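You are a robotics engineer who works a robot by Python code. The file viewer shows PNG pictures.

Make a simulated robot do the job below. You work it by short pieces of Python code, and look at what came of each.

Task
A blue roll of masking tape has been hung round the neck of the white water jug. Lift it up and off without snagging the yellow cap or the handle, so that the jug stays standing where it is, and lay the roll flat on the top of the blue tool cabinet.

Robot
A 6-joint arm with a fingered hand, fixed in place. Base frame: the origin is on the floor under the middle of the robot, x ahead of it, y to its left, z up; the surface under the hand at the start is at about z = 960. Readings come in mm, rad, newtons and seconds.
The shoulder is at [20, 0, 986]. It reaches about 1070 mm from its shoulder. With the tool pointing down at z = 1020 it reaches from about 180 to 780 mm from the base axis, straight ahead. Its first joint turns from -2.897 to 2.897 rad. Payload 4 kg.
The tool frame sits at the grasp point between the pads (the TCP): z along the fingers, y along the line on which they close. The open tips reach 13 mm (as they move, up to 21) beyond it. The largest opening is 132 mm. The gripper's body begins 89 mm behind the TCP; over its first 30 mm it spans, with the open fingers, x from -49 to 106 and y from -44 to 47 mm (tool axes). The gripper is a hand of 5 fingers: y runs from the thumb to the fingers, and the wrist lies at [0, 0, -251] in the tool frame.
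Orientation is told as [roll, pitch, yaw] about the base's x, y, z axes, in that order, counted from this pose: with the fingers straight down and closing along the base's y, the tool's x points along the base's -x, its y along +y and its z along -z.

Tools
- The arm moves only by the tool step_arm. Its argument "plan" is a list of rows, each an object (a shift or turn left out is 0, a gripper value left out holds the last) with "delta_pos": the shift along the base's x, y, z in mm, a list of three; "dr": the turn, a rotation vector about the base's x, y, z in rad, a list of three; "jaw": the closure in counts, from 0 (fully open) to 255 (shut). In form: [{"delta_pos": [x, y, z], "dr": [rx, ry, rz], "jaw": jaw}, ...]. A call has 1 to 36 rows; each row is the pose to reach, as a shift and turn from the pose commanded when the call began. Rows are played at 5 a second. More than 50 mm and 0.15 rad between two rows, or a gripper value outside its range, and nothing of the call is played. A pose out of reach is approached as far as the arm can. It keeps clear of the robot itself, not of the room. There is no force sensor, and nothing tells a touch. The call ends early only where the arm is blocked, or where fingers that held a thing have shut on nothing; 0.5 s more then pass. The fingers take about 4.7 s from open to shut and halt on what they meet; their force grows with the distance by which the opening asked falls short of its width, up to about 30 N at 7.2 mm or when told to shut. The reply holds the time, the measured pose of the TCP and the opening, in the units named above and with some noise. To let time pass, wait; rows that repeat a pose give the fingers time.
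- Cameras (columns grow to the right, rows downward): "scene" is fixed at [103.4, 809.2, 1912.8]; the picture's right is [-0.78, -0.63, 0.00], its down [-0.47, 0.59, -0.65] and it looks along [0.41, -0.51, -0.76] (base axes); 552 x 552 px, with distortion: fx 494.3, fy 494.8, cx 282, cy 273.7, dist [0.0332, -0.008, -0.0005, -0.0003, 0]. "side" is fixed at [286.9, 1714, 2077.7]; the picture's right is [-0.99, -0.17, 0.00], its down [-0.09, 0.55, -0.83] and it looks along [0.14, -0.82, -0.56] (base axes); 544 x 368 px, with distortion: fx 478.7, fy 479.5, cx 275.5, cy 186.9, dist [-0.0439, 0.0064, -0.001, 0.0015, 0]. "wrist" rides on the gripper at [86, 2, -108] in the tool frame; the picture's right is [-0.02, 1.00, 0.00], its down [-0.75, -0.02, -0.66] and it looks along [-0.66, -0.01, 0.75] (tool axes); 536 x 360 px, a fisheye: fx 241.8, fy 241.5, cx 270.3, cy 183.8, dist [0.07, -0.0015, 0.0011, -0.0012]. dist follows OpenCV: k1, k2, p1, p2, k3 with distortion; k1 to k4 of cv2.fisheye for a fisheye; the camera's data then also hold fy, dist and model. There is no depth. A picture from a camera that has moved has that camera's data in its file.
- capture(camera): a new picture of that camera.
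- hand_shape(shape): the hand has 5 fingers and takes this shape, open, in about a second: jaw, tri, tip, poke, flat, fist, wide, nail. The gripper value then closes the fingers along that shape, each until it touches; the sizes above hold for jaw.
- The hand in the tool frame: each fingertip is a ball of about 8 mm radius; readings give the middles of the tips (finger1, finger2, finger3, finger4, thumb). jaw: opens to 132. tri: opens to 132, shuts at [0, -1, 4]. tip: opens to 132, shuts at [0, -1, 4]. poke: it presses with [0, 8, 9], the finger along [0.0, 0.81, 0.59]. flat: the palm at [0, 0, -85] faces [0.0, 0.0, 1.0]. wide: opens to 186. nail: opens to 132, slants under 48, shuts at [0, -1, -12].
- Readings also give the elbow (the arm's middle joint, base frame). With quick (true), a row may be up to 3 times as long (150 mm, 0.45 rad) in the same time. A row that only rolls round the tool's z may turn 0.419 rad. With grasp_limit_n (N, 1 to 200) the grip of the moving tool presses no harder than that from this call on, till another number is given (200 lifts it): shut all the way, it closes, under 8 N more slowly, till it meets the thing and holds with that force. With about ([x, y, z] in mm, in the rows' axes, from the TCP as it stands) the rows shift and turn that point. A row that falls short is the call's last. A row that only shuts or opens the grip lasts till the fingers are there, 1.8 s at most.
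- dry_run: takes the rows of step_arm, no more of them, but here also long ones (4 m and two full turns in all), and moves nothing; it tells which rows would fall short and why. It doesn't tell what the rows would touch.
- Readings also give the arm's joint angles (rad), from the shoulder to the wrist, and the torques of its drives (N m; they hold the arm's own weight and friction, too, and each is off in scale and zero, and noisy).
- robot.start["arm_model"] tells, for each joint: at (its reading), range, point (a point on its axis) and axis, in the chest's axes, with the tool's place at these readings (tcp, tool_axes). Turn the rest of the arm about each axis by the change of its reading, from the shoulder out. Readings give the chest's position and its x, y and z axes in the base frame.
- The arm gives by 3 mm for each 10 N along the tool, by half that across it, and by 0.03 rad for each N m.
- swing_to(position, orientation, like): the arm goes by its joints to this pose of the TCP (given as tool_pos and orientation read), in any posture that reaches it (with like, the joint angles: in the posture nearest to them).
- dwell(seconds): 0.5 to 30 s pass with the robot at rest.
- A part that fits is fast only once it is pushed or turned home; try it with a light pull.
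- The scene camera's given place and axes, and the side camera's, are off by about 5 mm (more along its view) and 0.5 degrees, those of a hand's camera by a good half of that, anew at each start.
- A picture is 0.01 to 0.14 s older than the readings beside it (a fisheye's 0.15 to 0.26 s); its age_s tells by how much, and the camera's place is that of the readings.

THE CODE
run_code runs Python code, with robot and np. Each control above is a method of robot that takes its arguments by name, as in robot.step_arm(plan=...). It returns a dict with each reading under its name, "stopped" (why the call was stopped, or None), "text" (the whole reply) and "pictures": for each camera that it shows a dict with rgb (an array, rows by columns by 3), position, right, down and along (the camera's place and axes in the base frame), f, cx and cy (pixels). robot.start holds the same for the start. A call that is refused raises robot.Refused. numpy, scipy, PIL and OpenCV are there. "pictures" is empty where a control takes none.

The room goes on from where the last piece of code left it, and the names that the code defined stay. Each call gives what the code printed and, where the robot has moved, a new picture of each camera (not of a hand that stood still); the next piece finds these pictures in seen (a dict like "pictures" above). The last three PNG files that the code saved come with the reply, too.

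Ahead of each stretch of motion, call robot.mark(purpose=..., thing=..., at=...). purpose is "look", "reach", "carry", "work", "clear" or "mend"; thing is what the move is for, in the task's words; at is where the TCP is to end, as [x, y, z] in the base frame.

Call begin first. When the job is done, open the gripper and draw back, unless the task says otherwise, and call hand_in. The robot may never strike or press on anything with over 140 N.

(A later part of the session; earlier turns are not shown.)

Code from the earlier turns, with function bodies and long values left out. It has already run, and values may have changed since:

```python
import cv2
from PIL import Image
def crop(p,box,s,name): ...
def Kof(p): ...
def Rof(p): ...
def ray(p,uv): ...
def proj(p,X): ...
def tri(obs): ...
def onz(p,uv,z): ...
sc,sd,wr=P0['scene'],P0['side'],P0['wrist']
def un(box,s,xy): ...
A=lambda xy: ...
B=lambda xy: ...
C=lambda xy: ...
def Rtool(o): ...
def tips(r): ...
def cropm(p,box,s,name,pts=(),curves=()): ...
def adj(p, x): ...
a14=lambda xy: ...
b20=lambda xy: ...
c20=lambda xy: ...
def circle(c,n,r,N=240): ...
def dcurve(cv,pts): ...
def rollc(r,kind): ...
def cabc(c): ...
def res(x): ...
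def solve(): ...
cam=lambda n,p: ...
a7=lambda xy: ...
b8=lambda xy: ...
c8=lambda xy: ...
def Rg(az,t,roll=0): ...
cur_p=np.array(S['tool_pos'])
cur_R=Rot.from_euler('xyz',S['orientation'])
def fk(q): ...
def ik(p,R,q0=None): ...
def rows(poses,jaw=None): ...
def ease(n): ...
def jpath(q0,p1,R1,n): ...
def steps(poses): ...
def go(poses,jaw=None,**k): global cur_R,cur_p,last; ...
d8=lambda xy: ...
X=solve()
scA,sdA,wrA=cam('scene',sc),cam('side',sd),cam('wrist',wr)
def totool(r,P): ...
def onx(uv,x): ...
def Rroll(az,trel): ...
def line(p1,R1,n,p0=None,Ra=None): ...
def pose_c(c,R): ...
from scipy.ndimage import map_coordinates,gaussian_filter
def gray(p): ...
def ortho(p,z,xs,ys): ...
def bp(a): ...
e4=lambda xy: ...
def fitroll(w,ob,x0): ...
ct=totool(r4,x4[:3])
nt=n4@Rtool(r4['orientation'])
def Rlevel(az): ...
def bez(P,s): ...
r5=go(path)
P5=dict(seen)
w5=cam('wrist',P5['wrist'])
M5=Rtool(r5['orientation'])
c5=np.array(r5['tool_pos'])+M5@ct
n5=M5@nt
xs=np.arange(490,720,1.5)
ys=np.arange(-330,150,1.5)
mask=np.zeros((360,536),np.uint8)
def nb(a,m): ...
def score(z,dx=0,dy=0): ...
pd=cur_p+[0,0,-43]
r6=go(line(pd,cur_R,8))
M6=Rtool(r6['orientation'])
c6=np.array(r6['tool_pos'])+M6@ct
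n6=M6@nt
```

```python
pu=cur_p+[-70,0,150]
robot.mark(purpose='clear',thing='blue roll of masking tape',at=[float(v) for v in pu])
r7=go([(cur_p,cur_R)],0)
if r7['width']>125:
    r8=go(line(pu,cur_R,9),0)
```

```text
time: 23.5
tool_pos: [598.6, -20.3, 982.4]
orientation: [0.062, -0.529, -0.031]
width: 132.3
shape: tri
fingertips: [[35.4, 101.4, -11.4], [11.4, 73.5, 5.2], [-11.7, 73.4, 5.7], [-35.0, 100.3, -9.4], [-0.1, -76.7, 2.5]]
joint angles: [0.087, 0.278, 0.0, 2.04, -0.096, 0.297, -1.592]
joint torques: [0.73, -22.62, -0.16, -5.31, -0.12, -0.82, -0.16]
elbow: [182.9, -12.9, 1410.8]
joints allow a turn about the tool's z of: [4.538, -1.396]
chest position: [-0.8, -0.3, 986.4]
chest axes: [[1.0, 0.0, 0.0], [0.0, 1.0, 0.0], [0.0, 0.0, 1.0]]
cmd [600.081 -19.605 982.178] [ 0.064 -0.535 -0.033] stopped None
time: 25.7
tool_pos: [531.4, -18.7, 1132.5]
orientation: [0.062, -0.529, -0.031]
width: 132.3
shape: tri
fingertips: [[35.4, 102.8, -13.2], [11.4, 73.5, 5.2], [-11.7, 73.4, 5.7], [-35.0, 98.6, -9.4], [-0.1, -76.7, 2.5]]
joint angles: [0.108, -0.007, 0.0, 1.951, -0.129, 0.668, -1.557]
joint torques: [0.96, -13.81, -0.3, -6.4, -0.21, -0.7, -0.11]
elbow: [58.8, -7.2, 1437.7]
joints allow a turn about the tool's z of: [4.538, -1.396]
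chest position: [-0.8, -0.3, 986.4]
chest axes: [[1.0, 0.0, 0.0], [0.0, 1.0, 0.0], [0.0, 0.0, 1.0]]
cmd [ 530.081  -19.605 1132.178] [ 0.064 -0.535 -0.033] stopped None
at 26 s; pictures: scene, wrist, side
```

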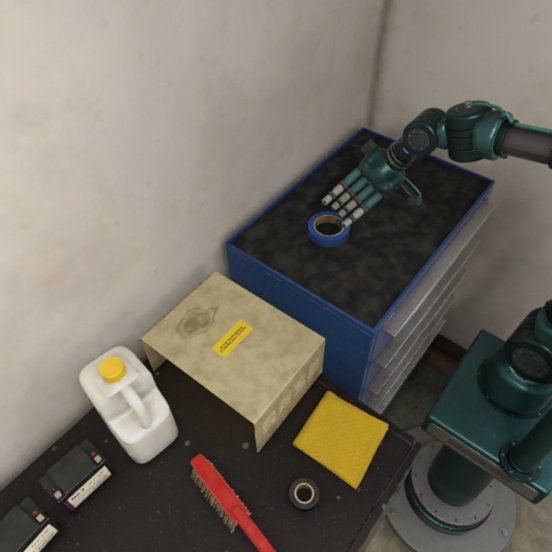

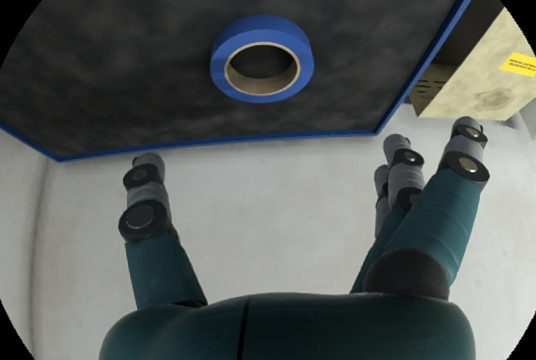

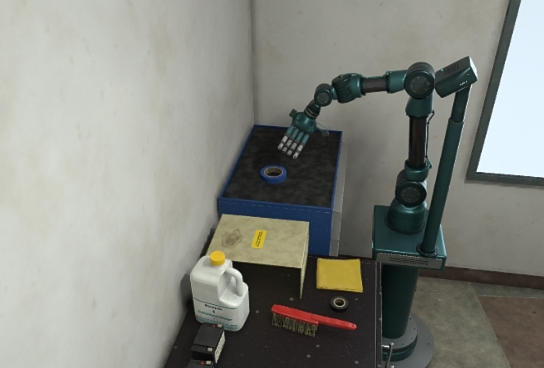

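```python
P8=dict(seen);w8=cam('wrist',P8['wrist'])
rr=np.r_[598.6,-20.8,972.5,0,0,X[29:32]]
cropm(w8,(195,5,330,115),7,'a.png',curves=[proj(w8,rollc(rr,k)) for k in ('top','bot','core')])
im=np.concatenate([np.asarray(p['rgb'])[260:552,0:400] for p in (sc,P8['scene'])],1).astype(np.uint8)
Image.fromarray(im).resize((1600,584),Image.BICUBIC).save('b.png')
a,b=[gray(p)[410:470,100:185].astype(np.float32) for p in (sc,P8['scene'])]
print(cv2.phaseCorrelate(a,b,cv2.createHanningWindow(a.shape[::-1],cv2.CV_32F)),cv2.phaseCorrelate(a,a.copy()))
```

```text
((-0.08217272838577117, 0.022119455599732163), 0.9797329680124919) ((0.0, 0.0), 1.0)
at 26 s; pictures: a.png, b.png
```

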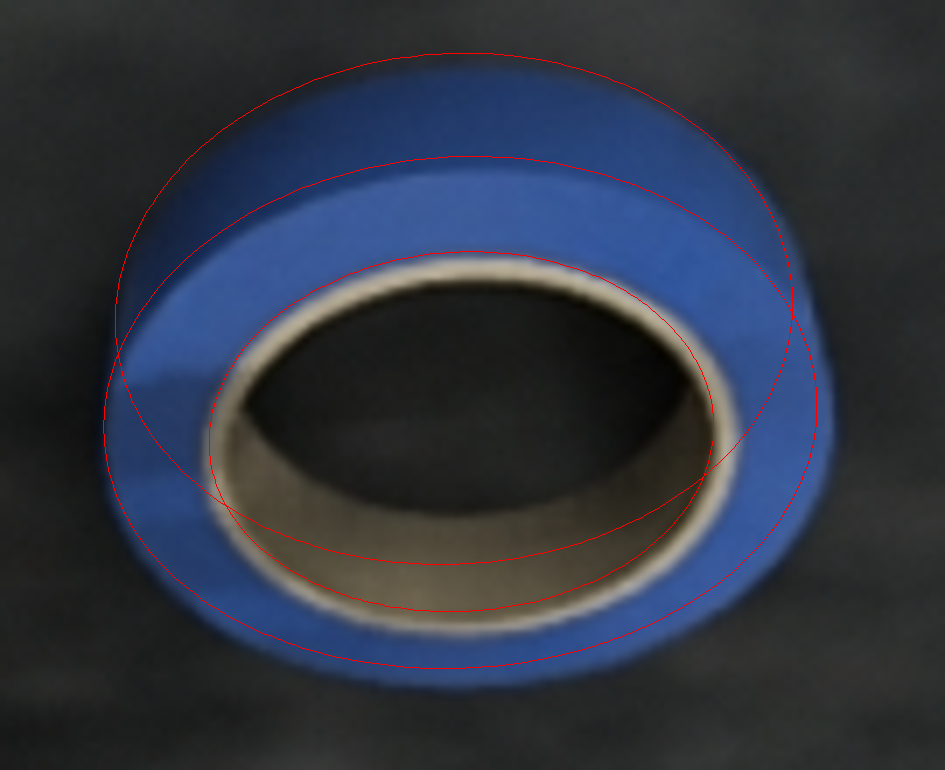

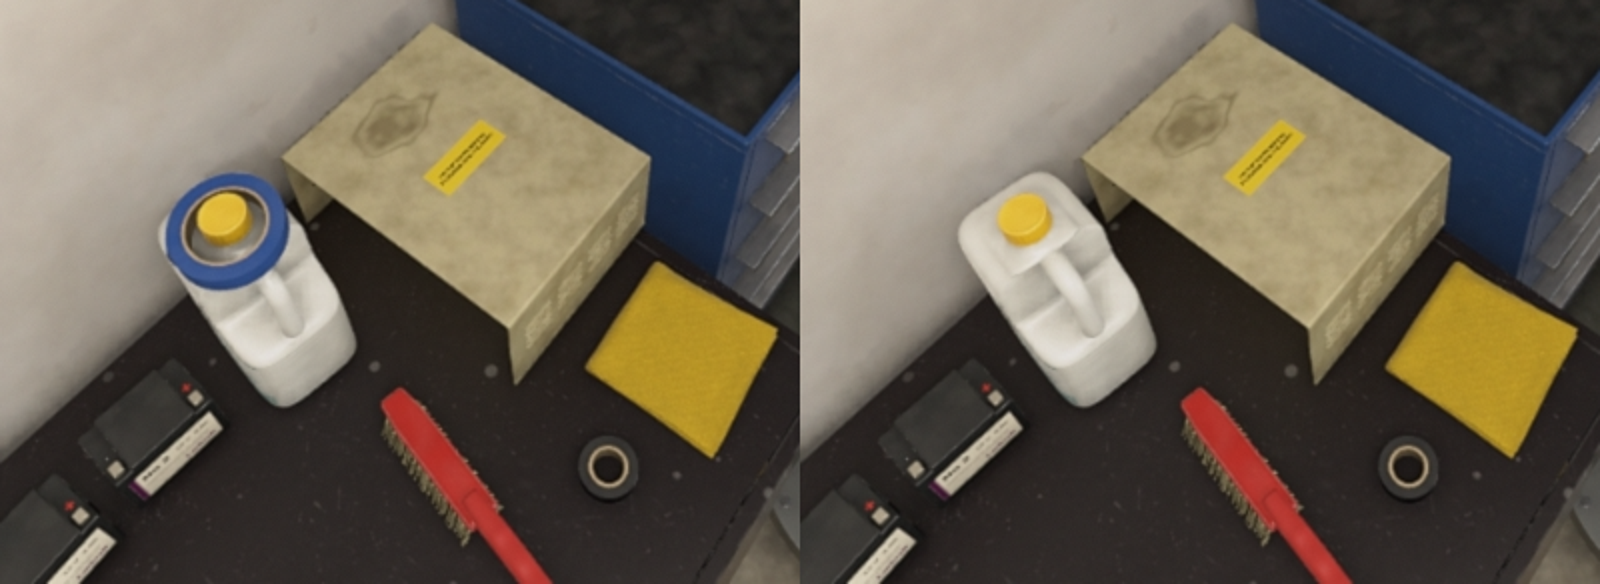

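Request:
hand_in()

```text
Handed in.
```

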